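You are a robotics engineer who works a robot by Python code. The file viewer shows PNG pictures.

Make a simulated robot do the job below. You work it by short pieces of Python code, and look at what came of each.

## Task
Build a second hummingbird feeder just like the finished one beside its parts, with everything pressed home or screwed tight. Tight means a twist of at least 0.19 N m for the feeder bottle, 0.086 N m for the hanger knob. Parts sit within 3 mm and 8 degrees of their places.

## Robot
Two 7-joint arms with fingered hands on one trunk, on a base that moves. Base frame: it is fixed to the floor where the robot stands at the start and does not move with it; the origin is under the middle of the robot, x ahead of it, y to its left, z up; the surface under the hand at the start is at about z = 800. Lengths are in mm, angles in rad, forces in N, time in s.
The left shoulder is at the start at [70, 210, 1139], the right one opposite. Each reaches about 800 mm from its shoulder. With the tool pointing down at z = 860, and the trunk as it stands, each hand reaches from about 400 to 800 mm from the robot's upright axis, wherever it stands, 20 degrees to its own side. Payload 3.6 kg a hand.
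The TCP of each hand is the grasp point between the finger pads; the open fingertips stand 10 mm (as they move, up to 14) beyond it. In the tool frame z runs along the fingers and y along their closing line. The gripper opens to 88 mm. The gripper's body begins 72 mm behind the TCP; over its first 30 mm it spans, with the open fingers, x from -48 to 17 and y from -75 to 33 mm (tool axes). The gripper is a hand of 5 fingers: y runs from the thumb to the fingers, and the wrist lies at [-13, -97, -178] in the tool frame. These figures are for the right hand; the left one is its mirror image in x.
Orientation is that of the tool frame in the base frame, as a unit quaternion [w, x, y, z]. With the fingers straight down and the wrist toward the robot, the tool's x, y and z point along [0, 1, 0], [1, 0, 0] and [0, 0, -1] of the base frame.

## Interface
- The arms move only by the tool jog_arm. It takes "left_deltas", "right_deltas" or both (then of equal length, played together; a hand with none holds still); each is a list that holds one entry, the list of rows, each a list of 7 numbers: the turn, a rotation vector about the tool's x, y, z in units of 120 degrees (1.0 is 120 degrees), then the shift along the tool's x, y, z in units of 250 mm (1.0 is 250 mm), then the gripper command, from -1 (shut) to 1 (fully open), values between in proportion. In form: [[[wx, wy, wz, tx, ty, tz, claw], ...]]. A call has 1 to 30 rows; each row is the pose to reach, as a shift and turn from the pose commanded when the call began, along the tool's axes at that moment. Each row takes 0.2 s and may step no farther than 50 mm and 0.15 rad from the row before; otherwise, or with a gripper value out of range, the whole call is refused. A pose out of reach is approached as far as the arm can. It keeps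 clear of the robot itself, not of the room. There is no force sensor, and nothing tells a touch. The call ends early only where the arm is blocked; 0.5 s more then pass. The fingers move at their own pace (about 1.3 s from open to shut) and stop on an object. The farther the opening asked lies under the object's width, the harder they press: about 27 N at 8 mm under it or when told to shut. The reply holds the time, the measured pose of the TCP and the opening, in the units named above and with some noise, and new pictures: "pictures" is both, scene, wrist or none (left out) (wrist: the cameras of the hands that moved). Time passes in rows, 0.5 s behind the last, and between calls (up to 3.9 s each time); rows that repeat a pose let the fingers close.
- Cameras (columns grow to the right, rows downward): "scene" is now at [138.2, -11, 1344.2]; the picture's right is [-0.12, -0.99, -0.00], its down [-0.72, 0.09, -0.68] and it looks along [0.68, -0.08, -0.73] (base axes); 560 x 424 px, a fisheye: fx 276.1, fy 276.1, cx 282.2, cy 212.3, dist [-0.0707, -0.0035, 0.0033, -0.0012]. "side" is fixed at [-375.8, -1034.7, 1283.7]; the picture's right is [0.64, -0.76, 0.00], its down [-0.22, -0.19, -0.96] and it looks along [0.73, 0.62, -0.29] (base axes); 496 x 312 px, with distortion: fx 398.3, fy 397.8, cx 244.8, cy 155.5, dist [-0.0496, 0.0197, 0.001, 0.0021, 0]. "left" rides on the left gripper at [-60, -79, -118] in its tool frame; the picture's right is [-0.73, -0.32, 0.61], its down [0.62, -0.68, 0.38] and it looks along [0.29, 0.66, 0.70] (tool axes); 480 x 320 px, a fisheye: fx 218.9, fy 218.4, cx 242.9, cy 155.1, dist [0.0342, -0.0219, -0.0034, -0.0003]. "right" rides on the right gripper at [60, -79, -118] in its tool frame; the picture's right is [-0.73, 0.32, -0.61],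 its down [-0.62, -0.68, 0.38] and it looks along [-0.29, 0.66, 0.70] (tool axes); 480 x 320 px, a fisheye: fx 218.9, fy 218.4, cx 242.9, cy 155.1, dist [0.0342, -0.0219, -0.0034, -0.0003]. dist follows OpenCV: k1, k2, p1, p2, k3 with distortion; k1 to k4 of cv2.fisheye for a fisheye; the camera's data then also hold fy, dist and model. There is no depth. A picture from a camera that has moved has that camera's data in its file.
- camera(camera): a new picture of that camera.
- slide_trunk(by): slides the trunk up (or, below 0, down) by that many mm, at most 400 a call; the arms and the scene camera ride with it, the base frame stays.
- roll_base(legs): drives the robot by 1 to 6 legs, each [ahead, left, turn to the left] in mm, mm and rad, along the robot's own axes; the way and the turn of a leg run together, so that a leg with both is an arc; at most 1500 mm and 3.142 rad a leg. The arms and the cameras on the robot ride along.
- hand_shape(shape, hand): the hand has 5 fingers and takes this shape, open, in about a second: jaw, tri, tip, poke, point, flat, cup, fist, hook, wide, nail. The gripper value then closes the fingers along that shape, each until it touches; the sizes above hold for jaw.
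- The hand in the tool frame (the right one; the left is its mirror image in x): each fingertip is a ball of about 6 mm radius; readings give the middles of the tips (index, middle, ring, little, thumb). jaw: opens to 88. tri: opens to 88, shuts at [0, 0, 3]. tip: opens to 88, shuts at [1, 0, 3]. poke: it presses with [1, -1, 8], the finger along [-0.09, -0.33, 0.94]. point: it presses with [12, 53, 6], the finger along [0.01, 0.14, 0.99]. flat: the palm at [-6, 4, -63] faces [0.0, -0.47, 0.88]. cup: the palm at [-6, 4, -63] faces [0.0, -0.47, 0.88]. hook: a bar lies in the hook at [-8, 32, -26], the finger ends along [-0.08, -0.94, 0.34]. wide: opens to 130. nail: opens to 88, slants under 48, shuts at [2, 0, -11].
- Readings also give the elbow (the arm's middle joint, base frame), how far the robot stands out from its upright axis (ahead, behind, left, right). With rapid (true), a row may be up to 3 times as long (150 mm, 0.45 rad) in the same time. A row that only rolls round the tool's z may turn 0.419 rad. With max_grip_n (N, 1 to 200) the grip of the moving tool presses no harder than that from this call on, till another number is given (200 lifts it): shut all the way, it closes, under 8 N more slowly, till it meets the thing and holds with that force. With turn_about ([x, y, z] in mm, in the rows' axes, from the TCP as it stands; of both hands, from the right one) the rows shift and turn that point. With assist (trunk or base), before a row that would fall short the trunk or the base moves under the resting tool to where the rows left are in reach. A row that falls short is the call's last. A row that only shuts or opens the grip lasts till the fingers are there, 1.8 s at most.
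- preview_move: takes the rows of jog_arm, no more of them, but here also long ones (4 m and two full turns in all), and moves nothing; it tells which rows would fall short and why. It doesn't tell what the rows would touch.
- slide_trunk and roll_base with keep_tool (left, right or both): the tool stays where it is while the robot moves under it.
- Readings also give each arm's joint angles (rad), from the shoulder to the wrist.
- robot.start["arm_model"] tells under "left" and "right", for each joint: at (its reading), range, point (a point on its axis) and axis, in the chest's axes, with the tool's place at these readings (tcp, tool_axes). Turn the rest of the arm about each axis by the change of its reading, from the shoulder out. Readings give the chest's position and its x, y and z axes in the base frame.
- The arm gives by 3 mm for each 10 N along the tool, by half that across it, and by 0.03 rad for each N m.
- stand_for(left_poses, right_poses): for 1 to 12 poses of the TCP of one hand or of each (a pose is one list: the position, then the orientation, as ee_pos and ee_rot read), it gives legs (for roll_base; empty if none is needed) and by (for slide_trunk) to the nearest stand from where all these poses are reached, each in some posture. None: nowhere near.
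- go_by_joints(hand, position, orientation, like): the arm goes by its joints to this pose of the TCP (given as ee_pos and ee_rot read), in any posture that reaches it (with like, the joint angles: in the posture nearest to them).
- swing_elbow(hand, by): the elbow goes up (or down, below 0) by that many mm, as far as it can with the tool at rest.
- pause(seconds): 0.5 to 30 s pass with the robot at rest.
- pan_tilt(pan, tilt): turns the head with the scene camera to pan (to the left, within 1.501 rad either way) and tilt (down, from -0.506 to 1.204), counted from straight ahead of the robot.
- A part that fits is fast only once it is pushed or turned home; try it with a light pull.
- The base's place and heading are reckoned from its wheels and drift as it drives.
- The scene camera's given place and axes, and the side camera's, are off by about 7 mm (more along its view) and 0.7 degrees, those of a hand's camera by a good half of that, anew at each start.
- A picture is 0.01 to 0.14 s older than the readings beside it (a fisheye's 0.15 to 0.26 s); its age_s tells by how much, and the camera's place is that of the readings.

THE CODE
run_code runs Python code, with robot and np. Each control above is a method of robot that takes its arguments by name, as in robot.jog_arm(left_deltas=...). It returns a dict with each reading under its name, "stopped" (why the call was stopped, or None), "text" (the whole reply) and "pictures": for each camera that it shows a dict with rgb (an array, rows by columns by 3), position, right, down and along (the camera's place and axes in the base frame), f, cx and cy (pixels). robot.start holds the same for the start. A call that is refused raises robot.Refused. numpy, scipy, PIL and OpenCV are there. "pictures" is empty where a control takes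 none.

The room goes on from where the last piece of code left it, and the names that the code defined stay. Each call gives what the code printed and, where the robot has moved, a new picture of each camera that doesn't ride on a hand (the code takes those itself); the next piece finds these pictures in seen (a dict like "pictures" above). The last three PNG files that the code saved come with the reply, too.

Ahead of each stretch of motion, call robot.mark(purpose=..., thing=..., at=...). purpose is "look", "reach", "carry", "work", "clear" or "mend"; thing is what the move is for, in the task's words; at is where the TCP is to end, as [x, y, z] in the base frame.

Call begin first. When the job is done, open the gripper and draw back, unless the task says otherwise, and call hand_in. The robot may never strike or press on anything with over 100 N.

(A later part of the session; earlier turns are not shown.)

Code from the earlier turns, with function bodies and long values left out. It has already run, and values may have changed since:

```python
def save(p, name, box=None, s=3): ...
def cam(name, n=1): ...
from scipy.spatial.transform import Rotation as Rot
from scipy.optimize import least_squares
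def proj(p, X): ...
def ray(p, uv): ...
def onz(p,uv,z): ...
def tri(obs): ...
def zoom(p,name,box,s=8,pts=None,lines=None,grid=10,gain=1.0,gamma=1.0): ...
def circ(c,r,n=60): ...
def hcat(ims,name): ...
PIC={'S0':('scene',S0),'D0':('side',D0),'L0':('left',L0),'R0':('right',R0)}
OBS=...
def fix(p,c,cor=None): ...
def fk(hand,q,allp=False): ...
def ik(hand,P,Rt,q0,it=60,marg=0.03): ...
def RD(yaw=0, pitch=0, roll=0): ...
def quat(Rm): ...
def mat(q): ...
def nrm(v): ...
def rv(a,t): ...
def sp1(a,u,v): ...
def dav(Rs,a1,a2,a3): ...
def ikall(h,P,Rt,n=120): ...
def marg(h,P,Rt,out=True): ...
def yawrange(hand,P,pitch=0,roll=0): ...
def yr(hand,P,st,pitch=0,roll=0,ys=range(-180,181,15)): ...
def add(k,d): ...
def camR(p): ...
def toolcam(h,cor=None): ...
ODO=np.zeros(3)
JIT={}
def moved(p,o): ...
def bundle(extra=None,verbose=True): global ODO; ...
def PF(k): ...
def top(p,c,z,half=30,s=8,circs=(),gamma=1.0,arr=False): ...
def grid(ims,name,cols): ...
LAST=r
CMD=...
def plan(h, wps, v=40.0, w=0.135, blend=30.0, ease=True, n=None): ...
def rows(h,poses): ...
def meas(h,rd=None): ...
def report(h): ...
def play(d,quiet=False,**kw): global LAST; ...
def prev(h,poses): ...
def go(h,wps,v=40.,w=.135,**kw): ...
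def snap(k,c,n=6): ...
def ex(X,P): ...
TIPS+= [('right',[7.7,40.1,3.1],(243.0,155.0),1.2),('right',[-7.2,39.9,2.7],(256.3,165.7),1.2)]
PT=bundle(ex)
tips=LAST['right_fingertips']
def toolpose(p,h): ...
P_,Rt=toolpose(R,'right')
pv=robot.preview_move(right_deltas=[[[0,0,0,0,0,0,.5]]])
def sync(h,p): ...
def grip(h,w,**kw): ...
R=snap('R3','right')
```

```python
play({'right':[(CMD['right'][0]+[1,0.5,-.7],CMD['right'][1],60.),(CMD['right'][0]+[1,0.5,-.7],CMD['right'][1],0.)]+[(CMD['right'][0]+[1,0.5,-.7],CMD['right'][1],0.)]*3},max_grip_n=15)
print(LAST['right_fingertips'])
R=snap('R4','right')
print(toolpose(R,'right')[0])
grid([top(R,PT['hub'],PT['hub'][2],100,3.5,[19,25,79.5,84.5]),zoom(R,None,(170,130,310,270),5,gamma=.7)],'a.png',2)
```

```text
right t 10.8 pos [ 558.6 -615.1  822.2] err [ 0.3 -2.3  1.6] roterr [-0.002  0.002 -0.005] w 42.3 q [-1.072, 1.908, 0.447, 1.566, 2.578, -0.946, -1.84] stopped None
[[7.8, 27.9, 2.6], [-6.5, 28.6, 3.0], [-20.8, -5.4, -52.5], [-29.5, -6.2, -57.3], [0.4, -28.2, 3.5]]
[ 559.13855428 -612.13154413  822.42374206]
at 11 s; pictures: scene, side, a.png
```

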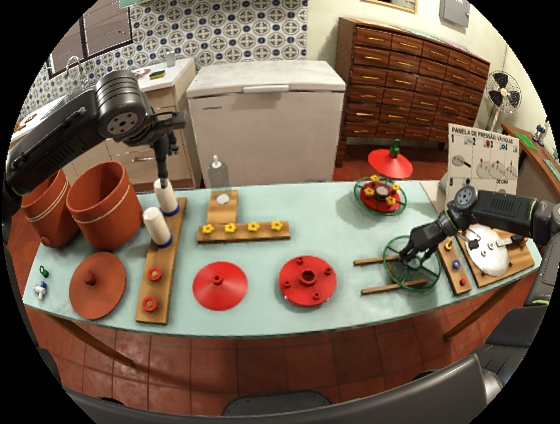

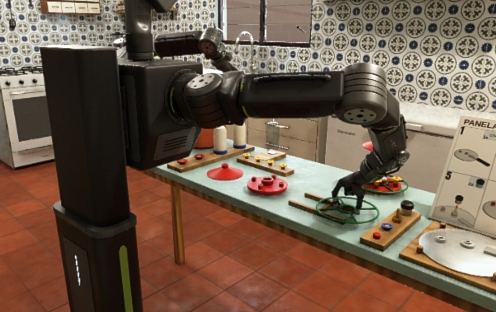

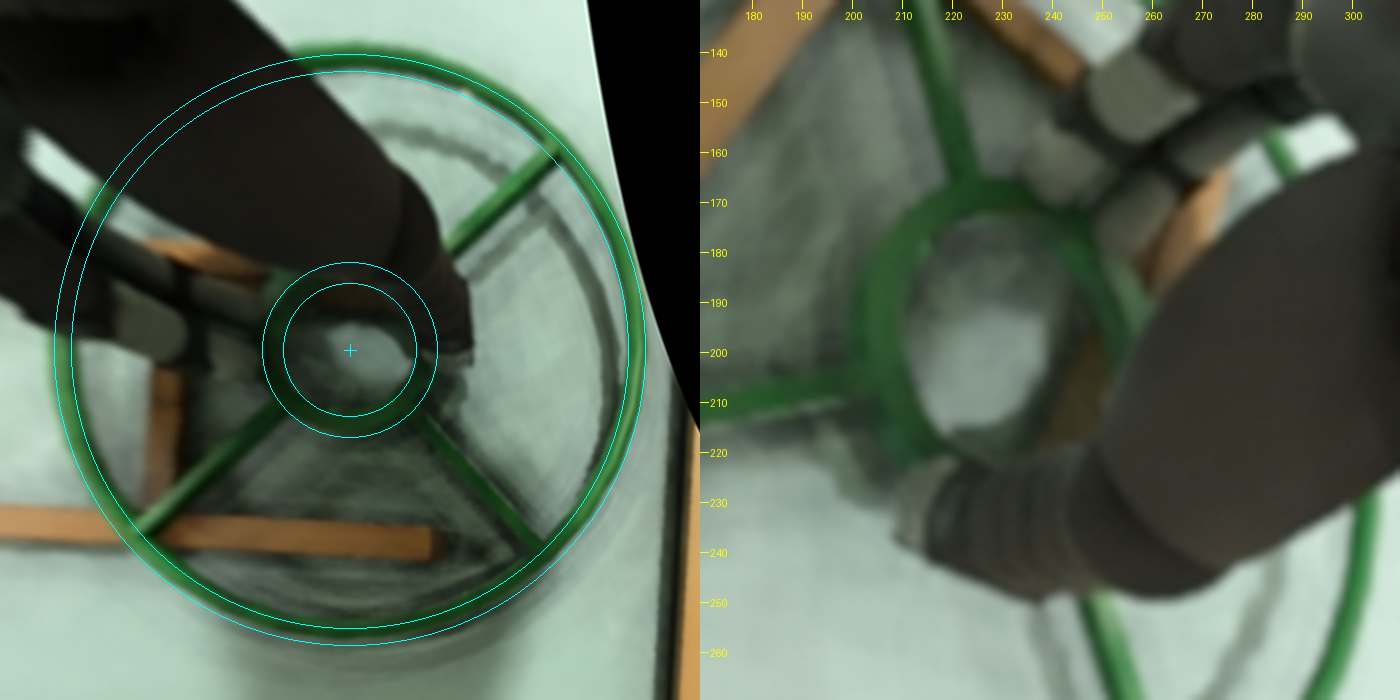

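```python
from scipy.ndimage import map_coordinates
def samp(img,uv): return map_coordinates(img,[uv[...,1],uv[...,0]],order=1,mode='nearest')
def green(p):
    a=p['rgb'].astype(float)+4; return (a[...,1]-np.maximum(a[...,0],a[...,2]))/a.sum(2)
def ringfit(p,c0,ang0,Rout=82.,freeR=False,show=None,thr=.085):
    G=green(p); x=np.r_[c0,0,0,np.radians(ang0),Rout]
    a=np.linspace(0,2*np.pi,90,endpoint=False)
    def model(x):
        Rm=Rot.from_rotvec([x[3],x[4],0]).as_matrix()@Rot.from_euler('z',x[5]).as_matrix()
        e=np.stack([np.cos(a),np.sin(a),0*a],1);t=np.stack([-np.sin(a),np.cos(a),0*a],1)
        X=[e*x[6]];T=[t]
        for k in range(4):
            d=np.array([np.cos(k*np.pi/2),np.sin(k*np.pi/2),0]);s=np.linspace(33,73,9);X.append(np.outer(s,d));T.append(np.tile(d,(9,1)))
        X=np.vstack(X)@Rm.T+x[:3];T=np.vstack(T)@Rm.T
        return X,T
    for it in range(4):
        X,T=model(x);uv=proj(p,X);t=nrm(proj(p,X+T)-uv);nn=np.stack([-t[:,1],t[:,0]],1)
        wpx=5*p['f']/np.linalg.norm(X-p['position'],axis=1)
        s=np.linspace(-1,1,41)[None,:]*(wpx[:,None]*.6+(5 if it<2 else 3))
        pr=samp(G,uv[:,None,:]+s[...,None]*nn[:,None,:])
        mx=pr.max(1);bg=np.maximum(np.maximum(pr[:,0],pr[:,-1]),0.0)
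        w=np.clip((pr-((mx+bg)/2)[:,None])/np.maximum(mx-bg,1e-3)[:,None]*4+.5,0,1)
        off=(w*s).sum(1)/np.maximum(w.sum(1),1e-6)
        ok=(mx>thr)&(bg<mx*.5)&(uv[:,0]>6)&(uv[:,0]<G.shape[1]-6)&(uv[:,1]>6)&(uv[:,1]<G.shape[0]-6)
        tg=uv+off[:,None]*nn
        f=lambda x:np.r_[((proj(p,model(x)[0])-tg)*nn).sum(1)[ok],(x[6]-Rout)*(0.01 if freeR else 100),(x[2]-c0[2])*(100 if freeR else .01)]
        sol=least_squares(f,x,loss='soft_l1',f_scale=.3,x_scale=[1,1,1,.01,.01,.01,1]);x=sol.x
    print('ring c',x[:3].round(1),'tilt',np.degrees(x[3:5]).round(1),'ang',np.degrees(x[5]).round(1),'R',x[6].round(1),'n',ok.sum(),'rms',sol.fun.std().round(2))
    return x
for k in('R1','R2','R3','R4'):
    x=ringfit(PF(k),PT['hub'],42.3)
    P_,Rt=toolpose(PF(k),'right'); print('  in tool',(Rt.T@(x[:3]-P_)).round(1))
zoom(PF('R4'),'a.png',(190,140,290,250),11,gamma=.6)
S=snap('S4','scene',8); D=snap('D4','side',10)
hcat([zoom(S,None,(390,230,445,285),12),zoom(D,None,(322,180,377,225),14)],'b.png')
```

```text
ring c [ 558.1 -614.6  816.3] tilt [-1.5  2.6] ang 41.9 R 82.0 n 80 rms 0.27
  in tool [-89.5 -69.6 269.4]
ring c [ 557.6 -612.7  818.7] tilt [-0.3 -0.2] ang 42.2 R 82.0 n 108 rms 0.29
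  in tool [-0.7 -6.  48.8]
ring c [ 557.7 -612.8  817.4] tilt [-0.4 -0.1] ang 42.3 R 82.0 n 94 rms 0.3
  in tool [-1.6  1.3  4.4]
ring c [ 559.4 -613.1  819.4] tilt [-0.4 -0.1] ang 42.7 R 82.0 n 94 rms 0.28
  in tool [-0.3 -1.   3. ]
at 11 s; pictures: a.png, b.png
```

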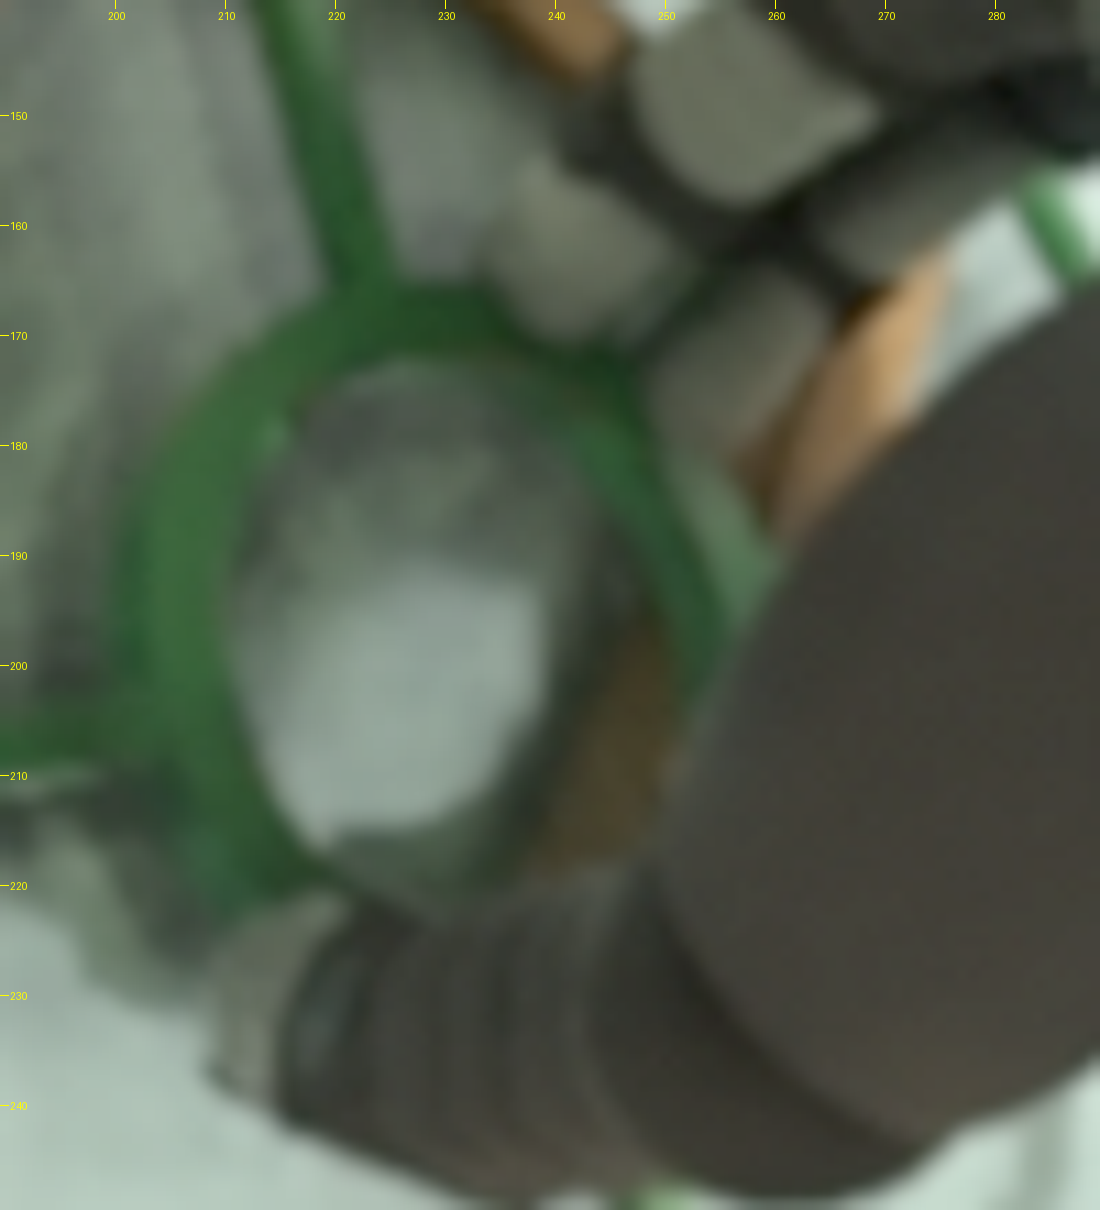

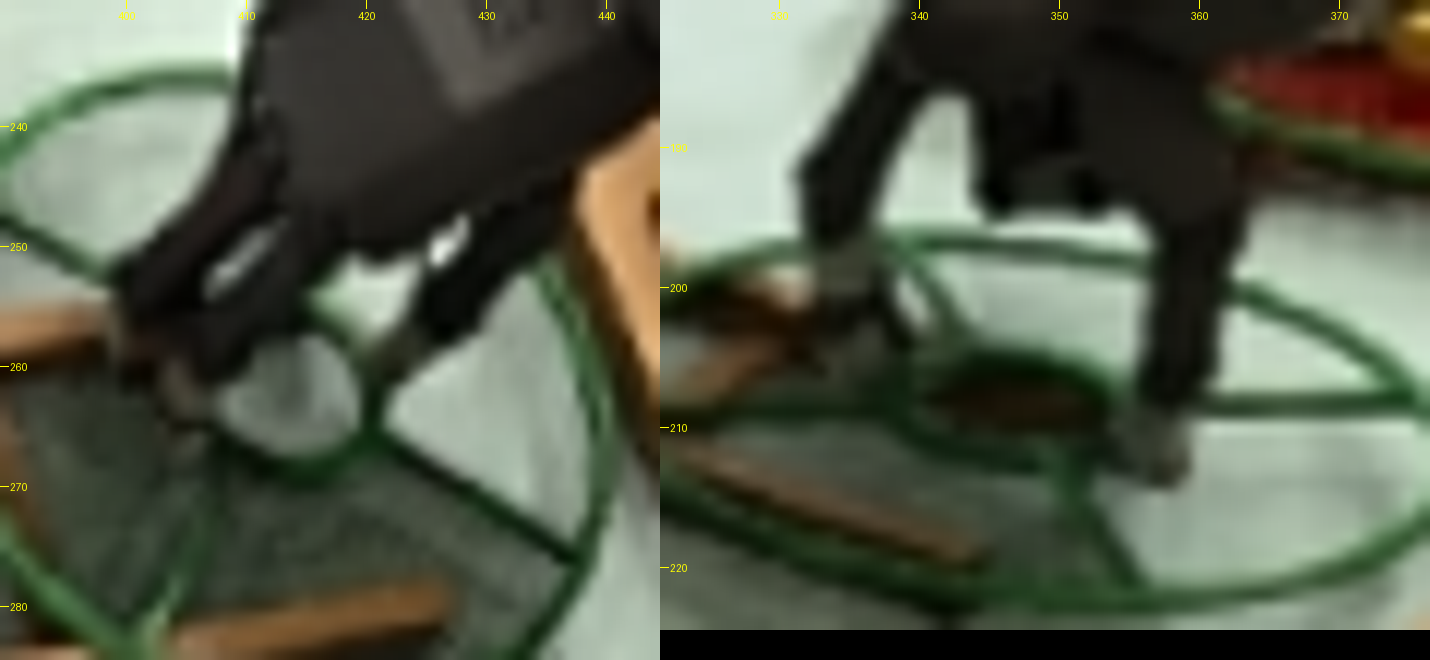

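```python
robot.mark(purpose='carry',thing='perch ring',at=[559,-340,828])
sync('right',PF('R4'))
go('right',[(CMD['right'][0]+[0,0,28],None,0)],v=12)
R=snap('R5','right')
x=ringfit(R,PT['hub']+[0,0,28],42.3)
P_,Rt=toolpose(R,'right'); print(P_,'  in tool',(Rt.T@(x[:3]-P_)).round(1))
zoom(R,'a.png',(60,40,420,320),4,gamma=.8)
```

```text
right t 12.1 pos [ 556.7 -614.6  851. ] err [-2.4 -2.5  0.6] roterr [-0.002  0.002 -0.003] w 42.4 q [-0.948, 1.871, 0.419, 1.606, 2.515, -1.005, -1.754] stopped None
ring c [ 558.2 -614.6  846.9] tilt [-0.3  0.2] ang 42.7 R 82.0 n 95 rms 0.22
[ 558.00587584 -613.47592709  849.84258921]   in tool [-0.2 -1.1  2.9]
at 12 s; pictures: scene, side, a.png
```

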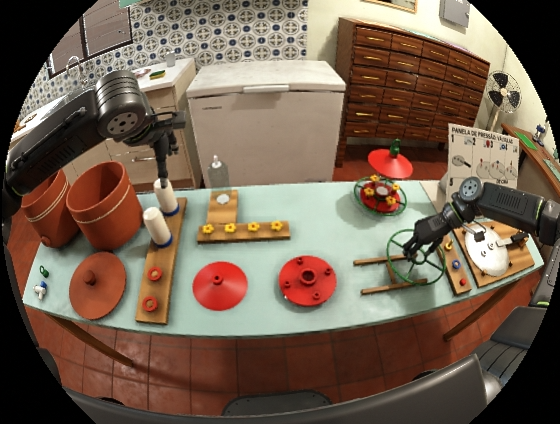

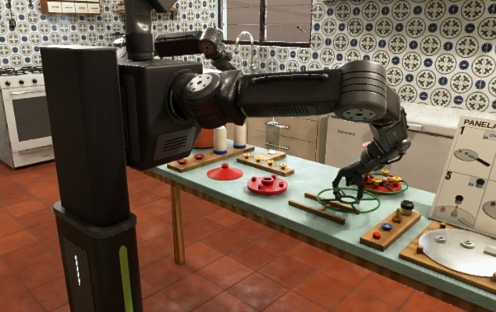

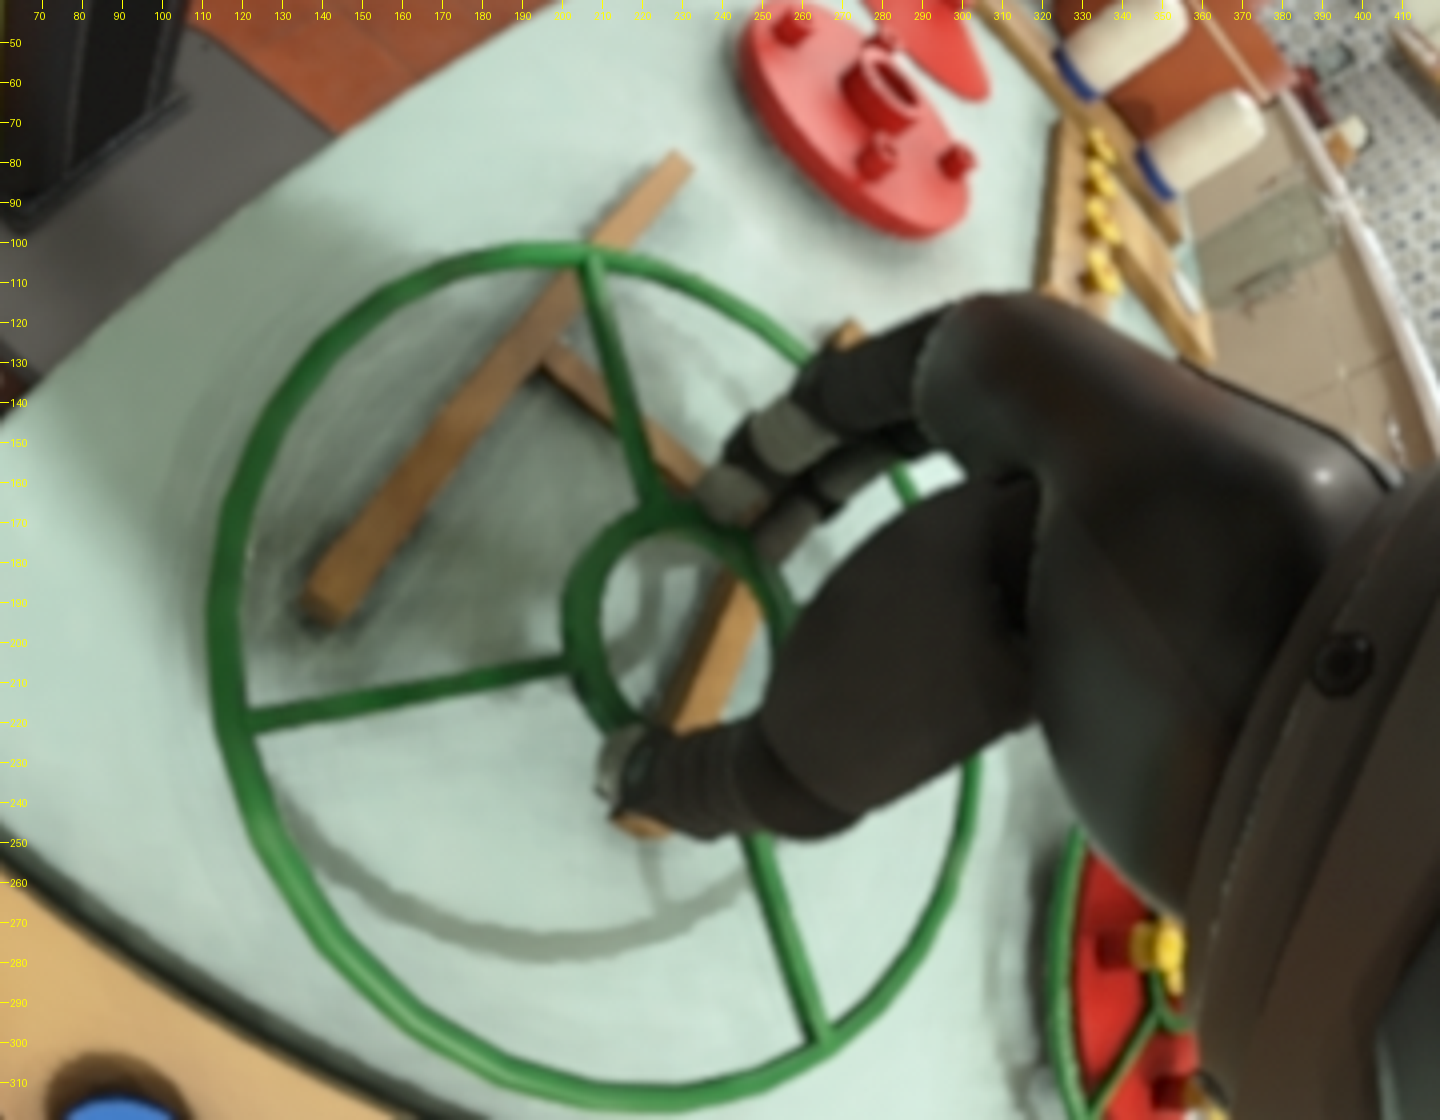

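```python
sync('right',R)
inT=Rt.T@(x[:3]-P_)
Rg=RD(100.8); tg=np.array([558.6,-340.6,851])-Rg@inT
pl=plan('right',[([558,-560,868],RD(90),0),([558,-390,872],RD(99),0),(tg,Rg,0,25)],v=38)
print(len(pl))
play({'right':pl})
R=snap('R6','right')
x=ringfit(R,[558.6,-340.6,851],56)
P_,Rt=toolpose(R,'right'); print(P_,'  in tool',(Rt.T@(x[:3]-P_)).round(1))
allp=np.array(list(PT.values()))
zoom(R,'a.png',(60,40,420,320),4,gamma=.8,pts=allp)
zoom(R,'b.png',(140,130,300,290),8,gamma=.7,pts=allp)
```

```text
10
right t 14.7 pos [ 556.6 -340.8  852.6] err [-1.6 -1.2 -1.3] roterr [-0.002 -0.002 -0.   ] w 42.1 q [-1.157, 2.477, 0.648, 1.929, 2.594, -0.508, -1.421] stopped None
ring c [ 558.9 -340.4  849.7] tilt [-0.6  0.4] ang 55.0 R 82.0 n 94 rms 0.23
[ 558.89916503 -339.02711511  852.36166544]   in tool [ 0.2 -1.4  2.7]
at 15 s; pictures: scene, side, a.png, b.png
```

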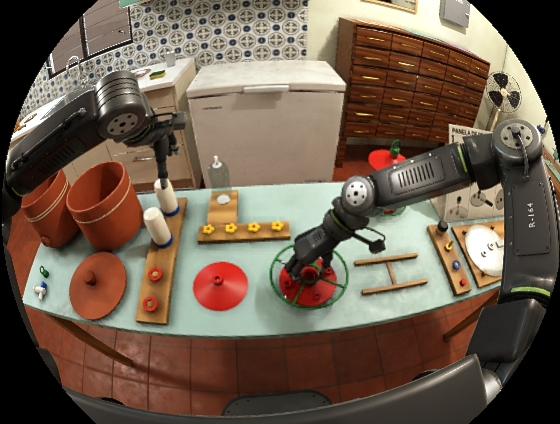

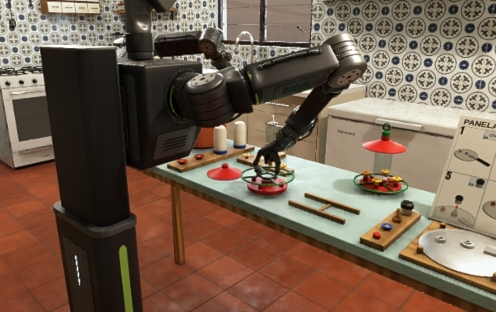

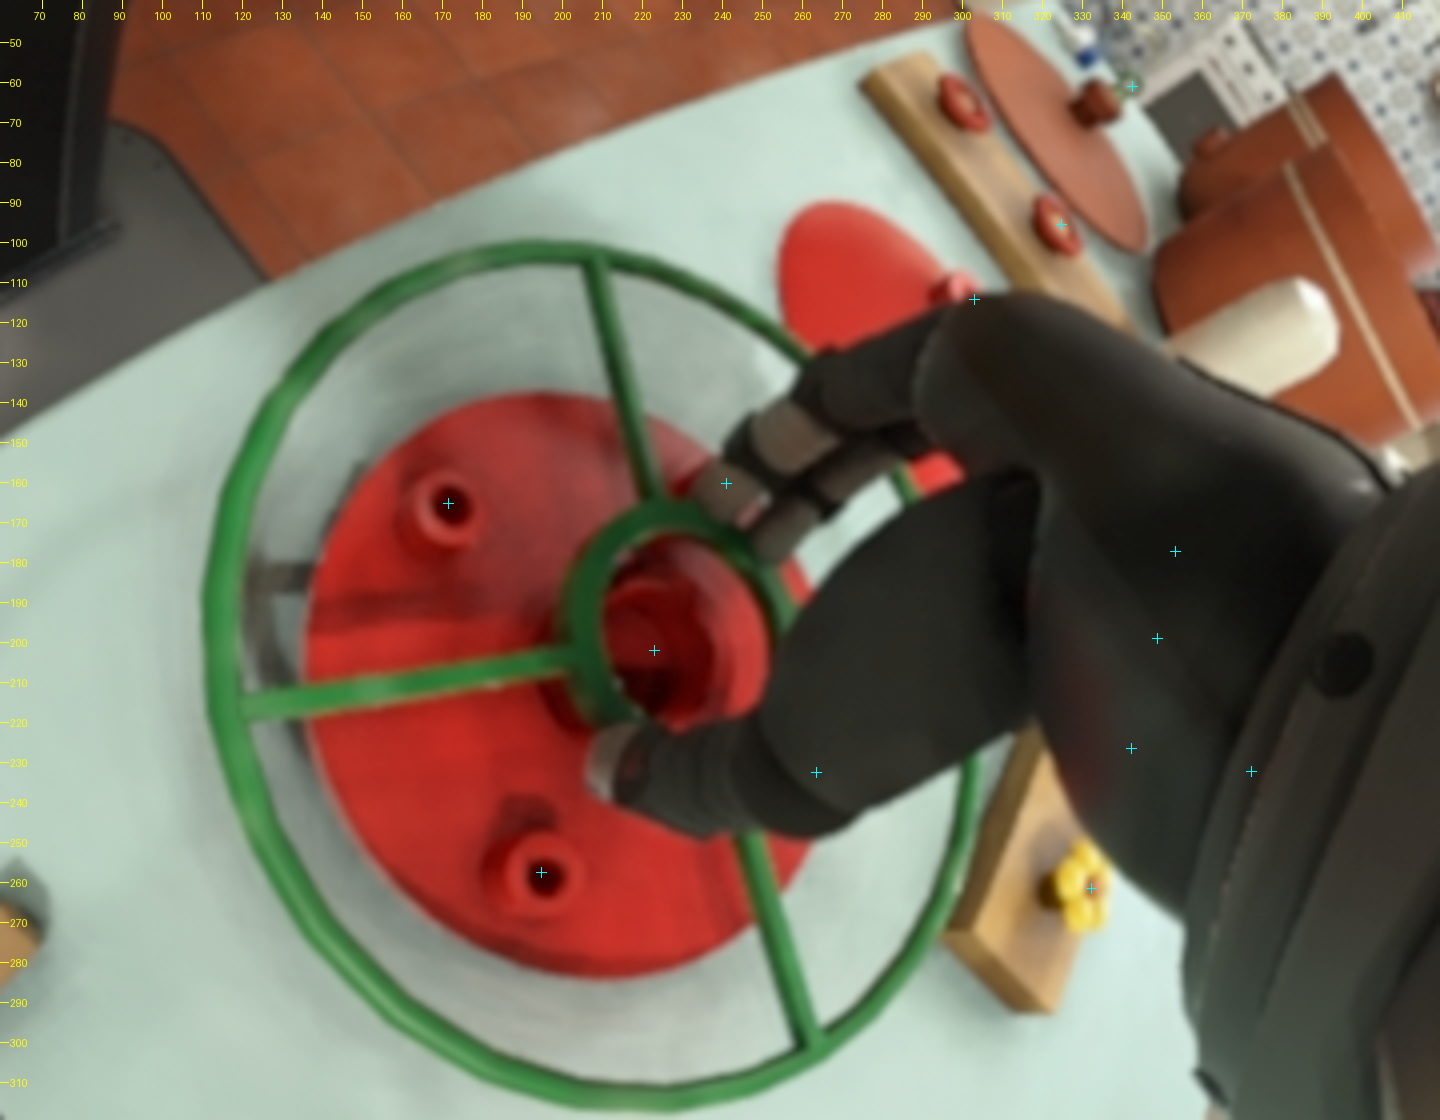

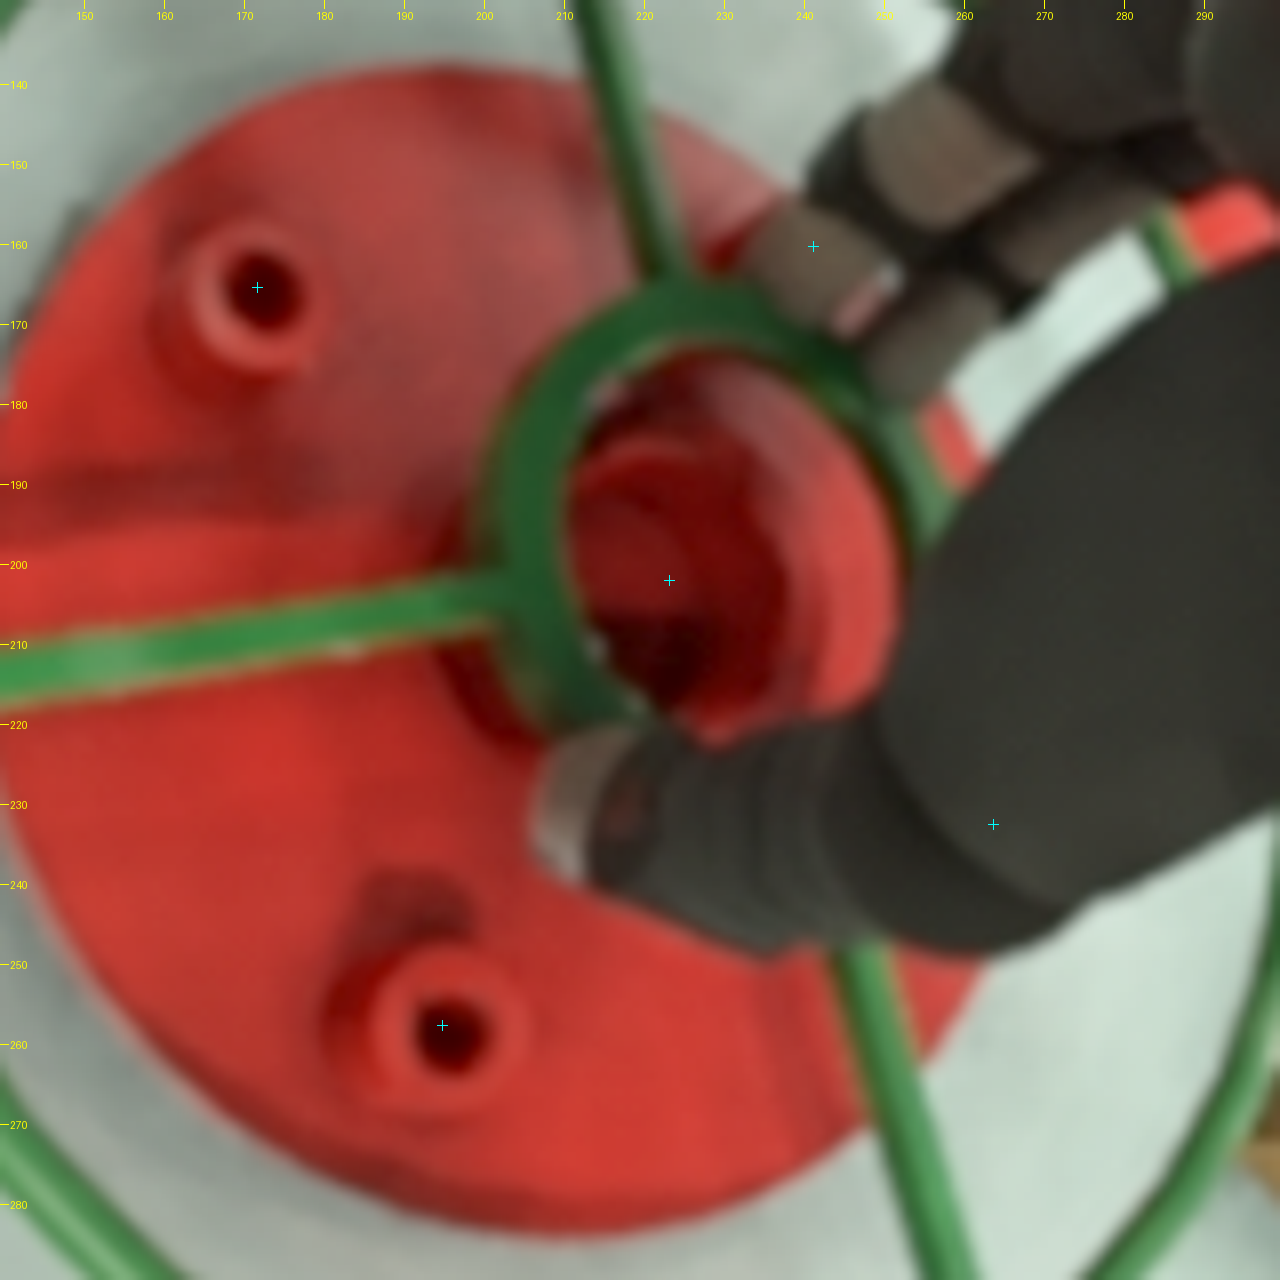

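```python
add('R6',dict(PC=(172.4,165.6),PB=(195.8,258.4),F4=(332.6,260.5),nut1=(323.8,95.6)))
add('R5',dict(sock=(281.8,58.5)))
del OBS['sock']['R5']
def ex(X,P):
    r=[(X[a][2]-X['F1'][2])/.3 for a in ['F2','F3','F4']]
    r+=[(X[a][2]-X['PA'][2])/.2 for a in ['PB','PC','PD']]
    r+=[(X[a][2]-X['mF1'][2])/.3 for a in ['mF2','mF3','mF4']]
    r+=list((X['stud'][:2]-X['neck'][:2])/.7)
    s=X['sock'][:2]; Q=np.array([[0,1],[-1,0]]); d=X['PA'][:2]-s
    for k in('PB','PC','PD'): d=Q@d; r+=list((X[k][:2]-s-d)/.1)
    return r
for k in ['R3','R4','R5','S2','D2','S4','D4']: globals()['pic_'+k]=PIC.pop(k)
PT=bundle(ex)
for n in ['sock','PA','PB','PC','PD','F4','F1']: print(n,PT[n].round(1))
R=PF('R6'); x=ringfit(R,[558.6,-340.6,851],56); P_,Rt=toolpose(R,'right'); print(P_)
grid([top(R,PT['sock'],PT['sock'][2],40,9,[12.5,18],gamma=.7),top(R,x[:3],x[2],40,9,[19,25],gamma=.7)],'a.png',2)
grid([top(R,PT['sock'],821,80,4.5,[63],gamma=.7),top(R,PT['PB'],PT['PB'][2],15,24,[3.3,7],gamma=.7)],'b.png',2)
```

```text
sp1 S0 [-0.1  -1.04]
sp3 S0 [0.5  0.71]
stud D0 [-0.29  0.76]
PB R2 [0.46 0.8 ]
sp1 R2 [-0.77 -0.08]
scene [0.0024 0.0129 0.0074] [ 4.3  0.3 -9. ] sd [1.3 1.5 1.1]
side [-0.0109  0.0014 -0.0032] [-1.9 -1.5 -3.8] sd [2.4 2.3 2.2]
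left [-0.0004  0.005   0.004 ] [3.2 0.7 6.6] sd [1.1 1.  1. ]
right [ 0.0057 -0.0007 -0.0018] [ 5.1 -1.7 -4.5] sd [0.4 0.5 0.7]
odo [ 0.5625 -1.3765 -0.0028] cost 224.44456225472535 243 sd pt [0.89 0.93 0.96]
sock [ 559.  -340.5  838.1]
PA [ 606.1 -331.4  835.2]
PB [ 568.1 -387.7  835.3]
PC [ 511.8 -349.7  835.2]
PD [ 549.8 -293.4  835.2]
F4 [ 714.9 -291.7  834.5]
F1 [ 725.1 -118.1  834.4]
ring c [ 558.8 -340.7  849.8] tilt [-0.5  0.4] ang 54.9 R 82.0 n 94 rms 0.23
[ 558.92809456 -339.0768494   852.4043071 ]
at 15 s; pictures: a.png, b.png
```

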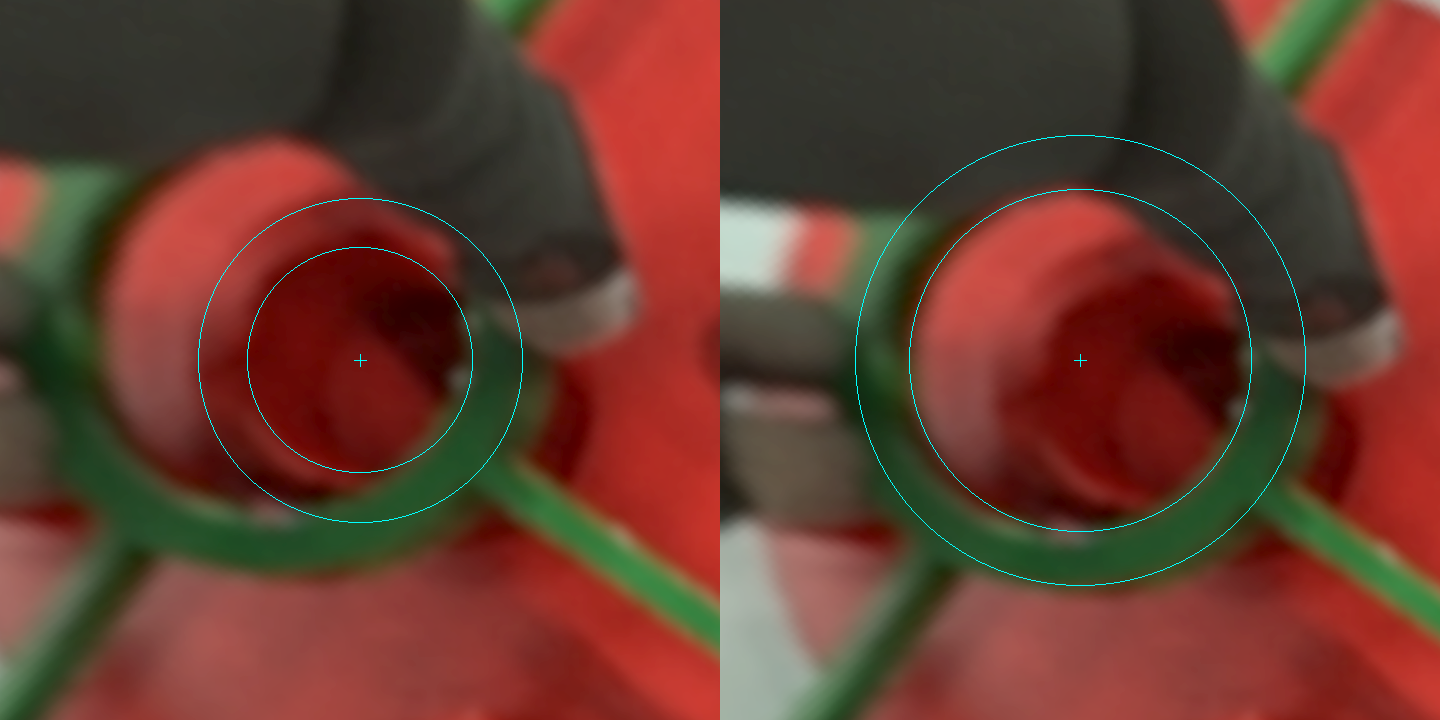

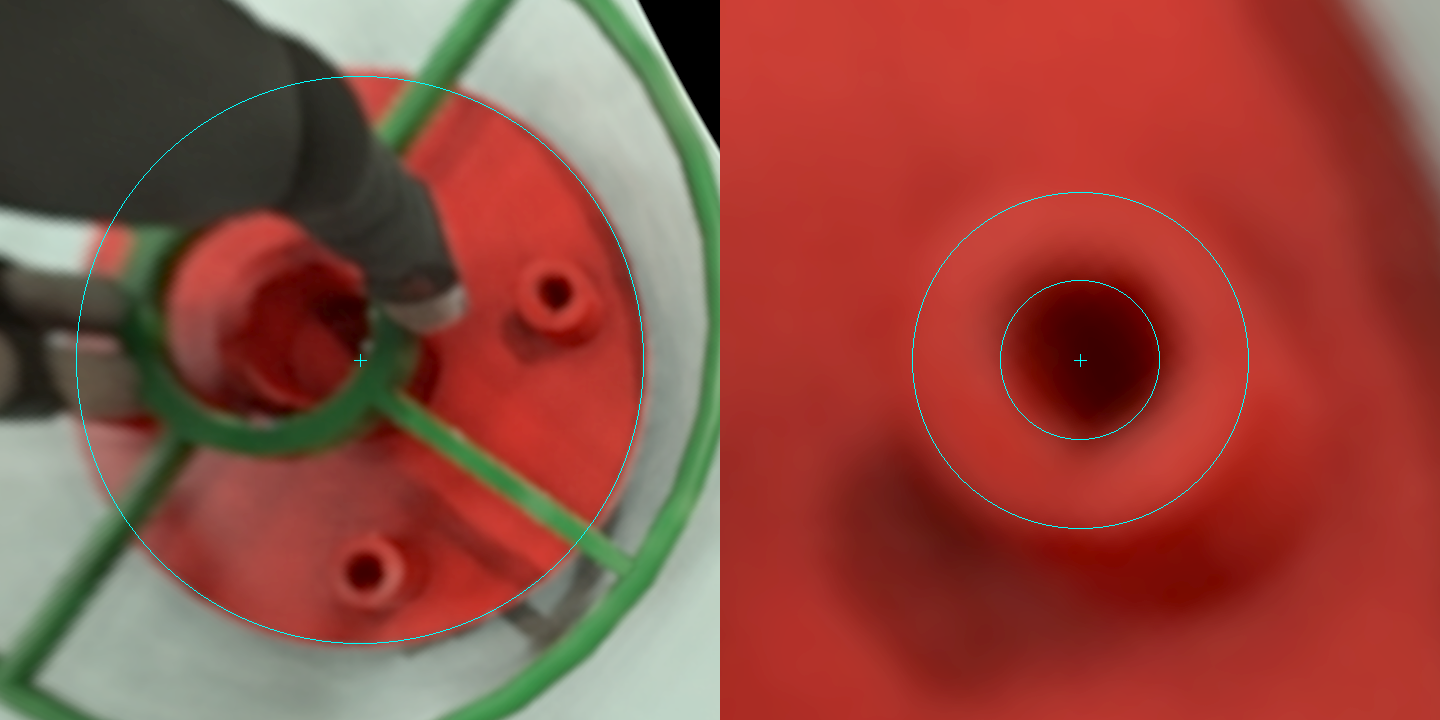

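```python
sync('right',R)
Rg=Rot.from_euler('z',1.2,degrees=True).as_matrix()@Rt
go('right',[(P_+[0.2,0.2,-12],Rg,0,8),(P_+[0.2,0.2,-21],Rg,0,5)])
def look(h,n=6):
    p=cam(h,n); return fix(p,h)
R=look('right'); x=ringfit(R,[558.6,-340.6,829],56); P_,Rt=toolpose(R,'right'); print(P_,(Rt.T@(x[:3]-P_)).round(1))
D=moved(look('side'),ODO)
allp=np.array(list(PT.values()))
zoom(R,'a.png',(100,90,320,320),5,gamma=.7,pts=allp)
zoom(D,'b.png',(235,150,305,205),14,gamma=.8)
```

```text
right t 16.2 pos [ 558.4 -341.5  832.8] err [-0.7 -2.6  1.4] roterr [ 0.002  0.004 -0.009] w 41.6 q [-1.162, 2.553, 0.559, 1.895, 2.798, -0.461, -1.63] stopped None
ring c [ 558.5 -339.8  830.2] tilt [-0.5  0.4] ang 56.8 R 82.0 n 93 rms 0.3
[ 558.09178371 -338.36929546  832.63868964] [-0.1 -1.4  2.4]
at 16 s; pictures: scene, side, a.png, b.png
```

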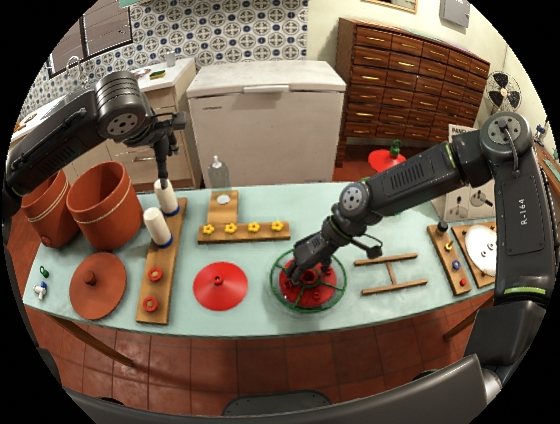

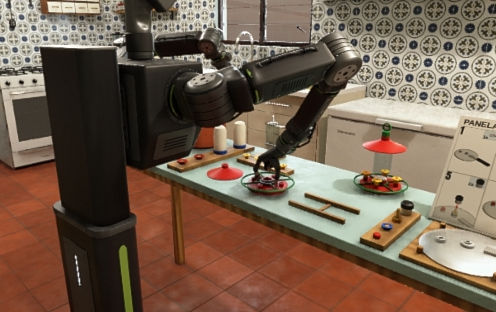

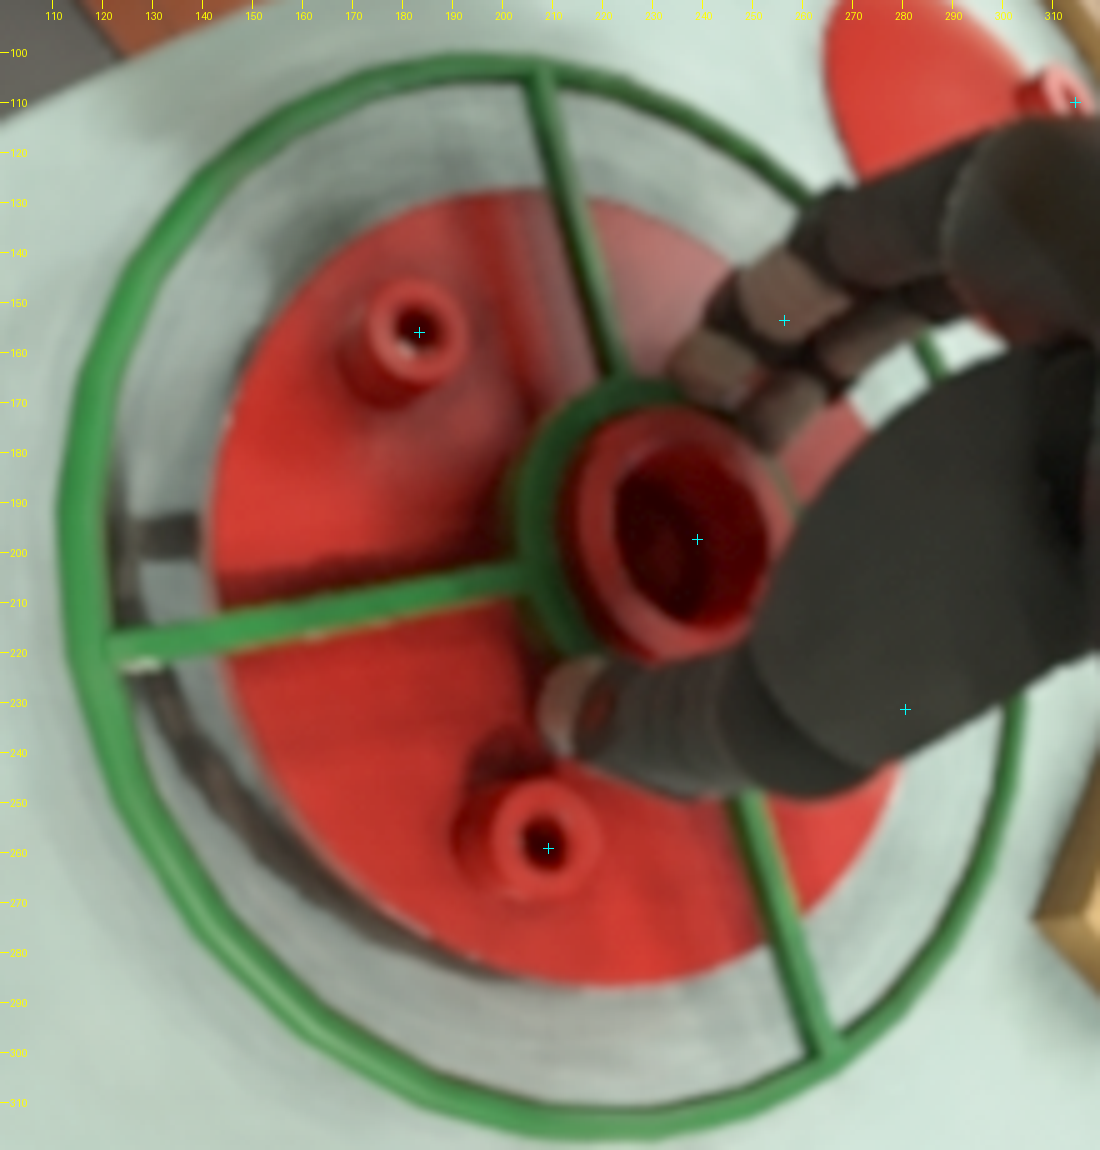

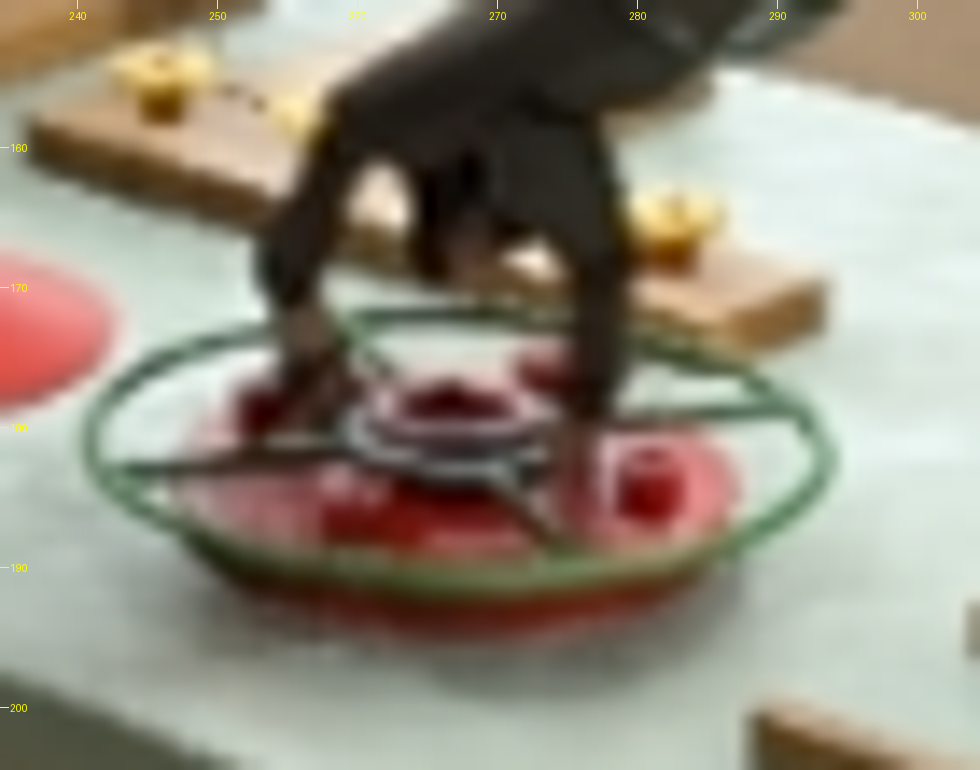

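```python
robot.mark(purpose='work',thing='perch ring',at=[559,-340,827])
go('right',[(CMD['right'][0]+[0,-0.3,-5.5],None,0,3)])
print(LAST['right_fingertips'])
R=look('right'); x=ringfit(R,[558.6,-340.6,826],56); P_,Rt=toolpose(R,'right'); print(P_,CMD['right'][0],(Rt.T@(x[:3]-P_)).round(1))
D=moved(look('side'),ODO)
zoom(R,'a.png',(100,90,320,320),5,gamma=.7,pts=allp)
zoom(D,'b.png',(235,150,305,205),14,gamma=.8)
```

```text
right t 17.3 pos [ 557.4 -342.9  832. ] err [-1.7 -3.7  6.1] roterr [ 0.002  0.004 -0.007] w 41.6 q [-1.164, 2.55, 0.559, 1.894, 2.794, -0.461, -1.632] stopped None
[[7.8, 27.9, 2.6], [-6.5, 28.6, 3.0], [-20.6, -3.8, -55.2], [-31.8, -3.6, -59.7], [0.2, -29.1, 2.7]]
ring c [ 558.5 -341.4  829.2] tilt [-0.5  0.4] ang 56.9 R 82.0 n 93 rms 0.35
[ 557.97260908 -340.03163613  831.63101069] [ 559.12809456 -339.1768494   825.9043071 ] [-0.2 -1.4  2.4]
at 17 s; pictures: scene, side, a.png, b.png
```

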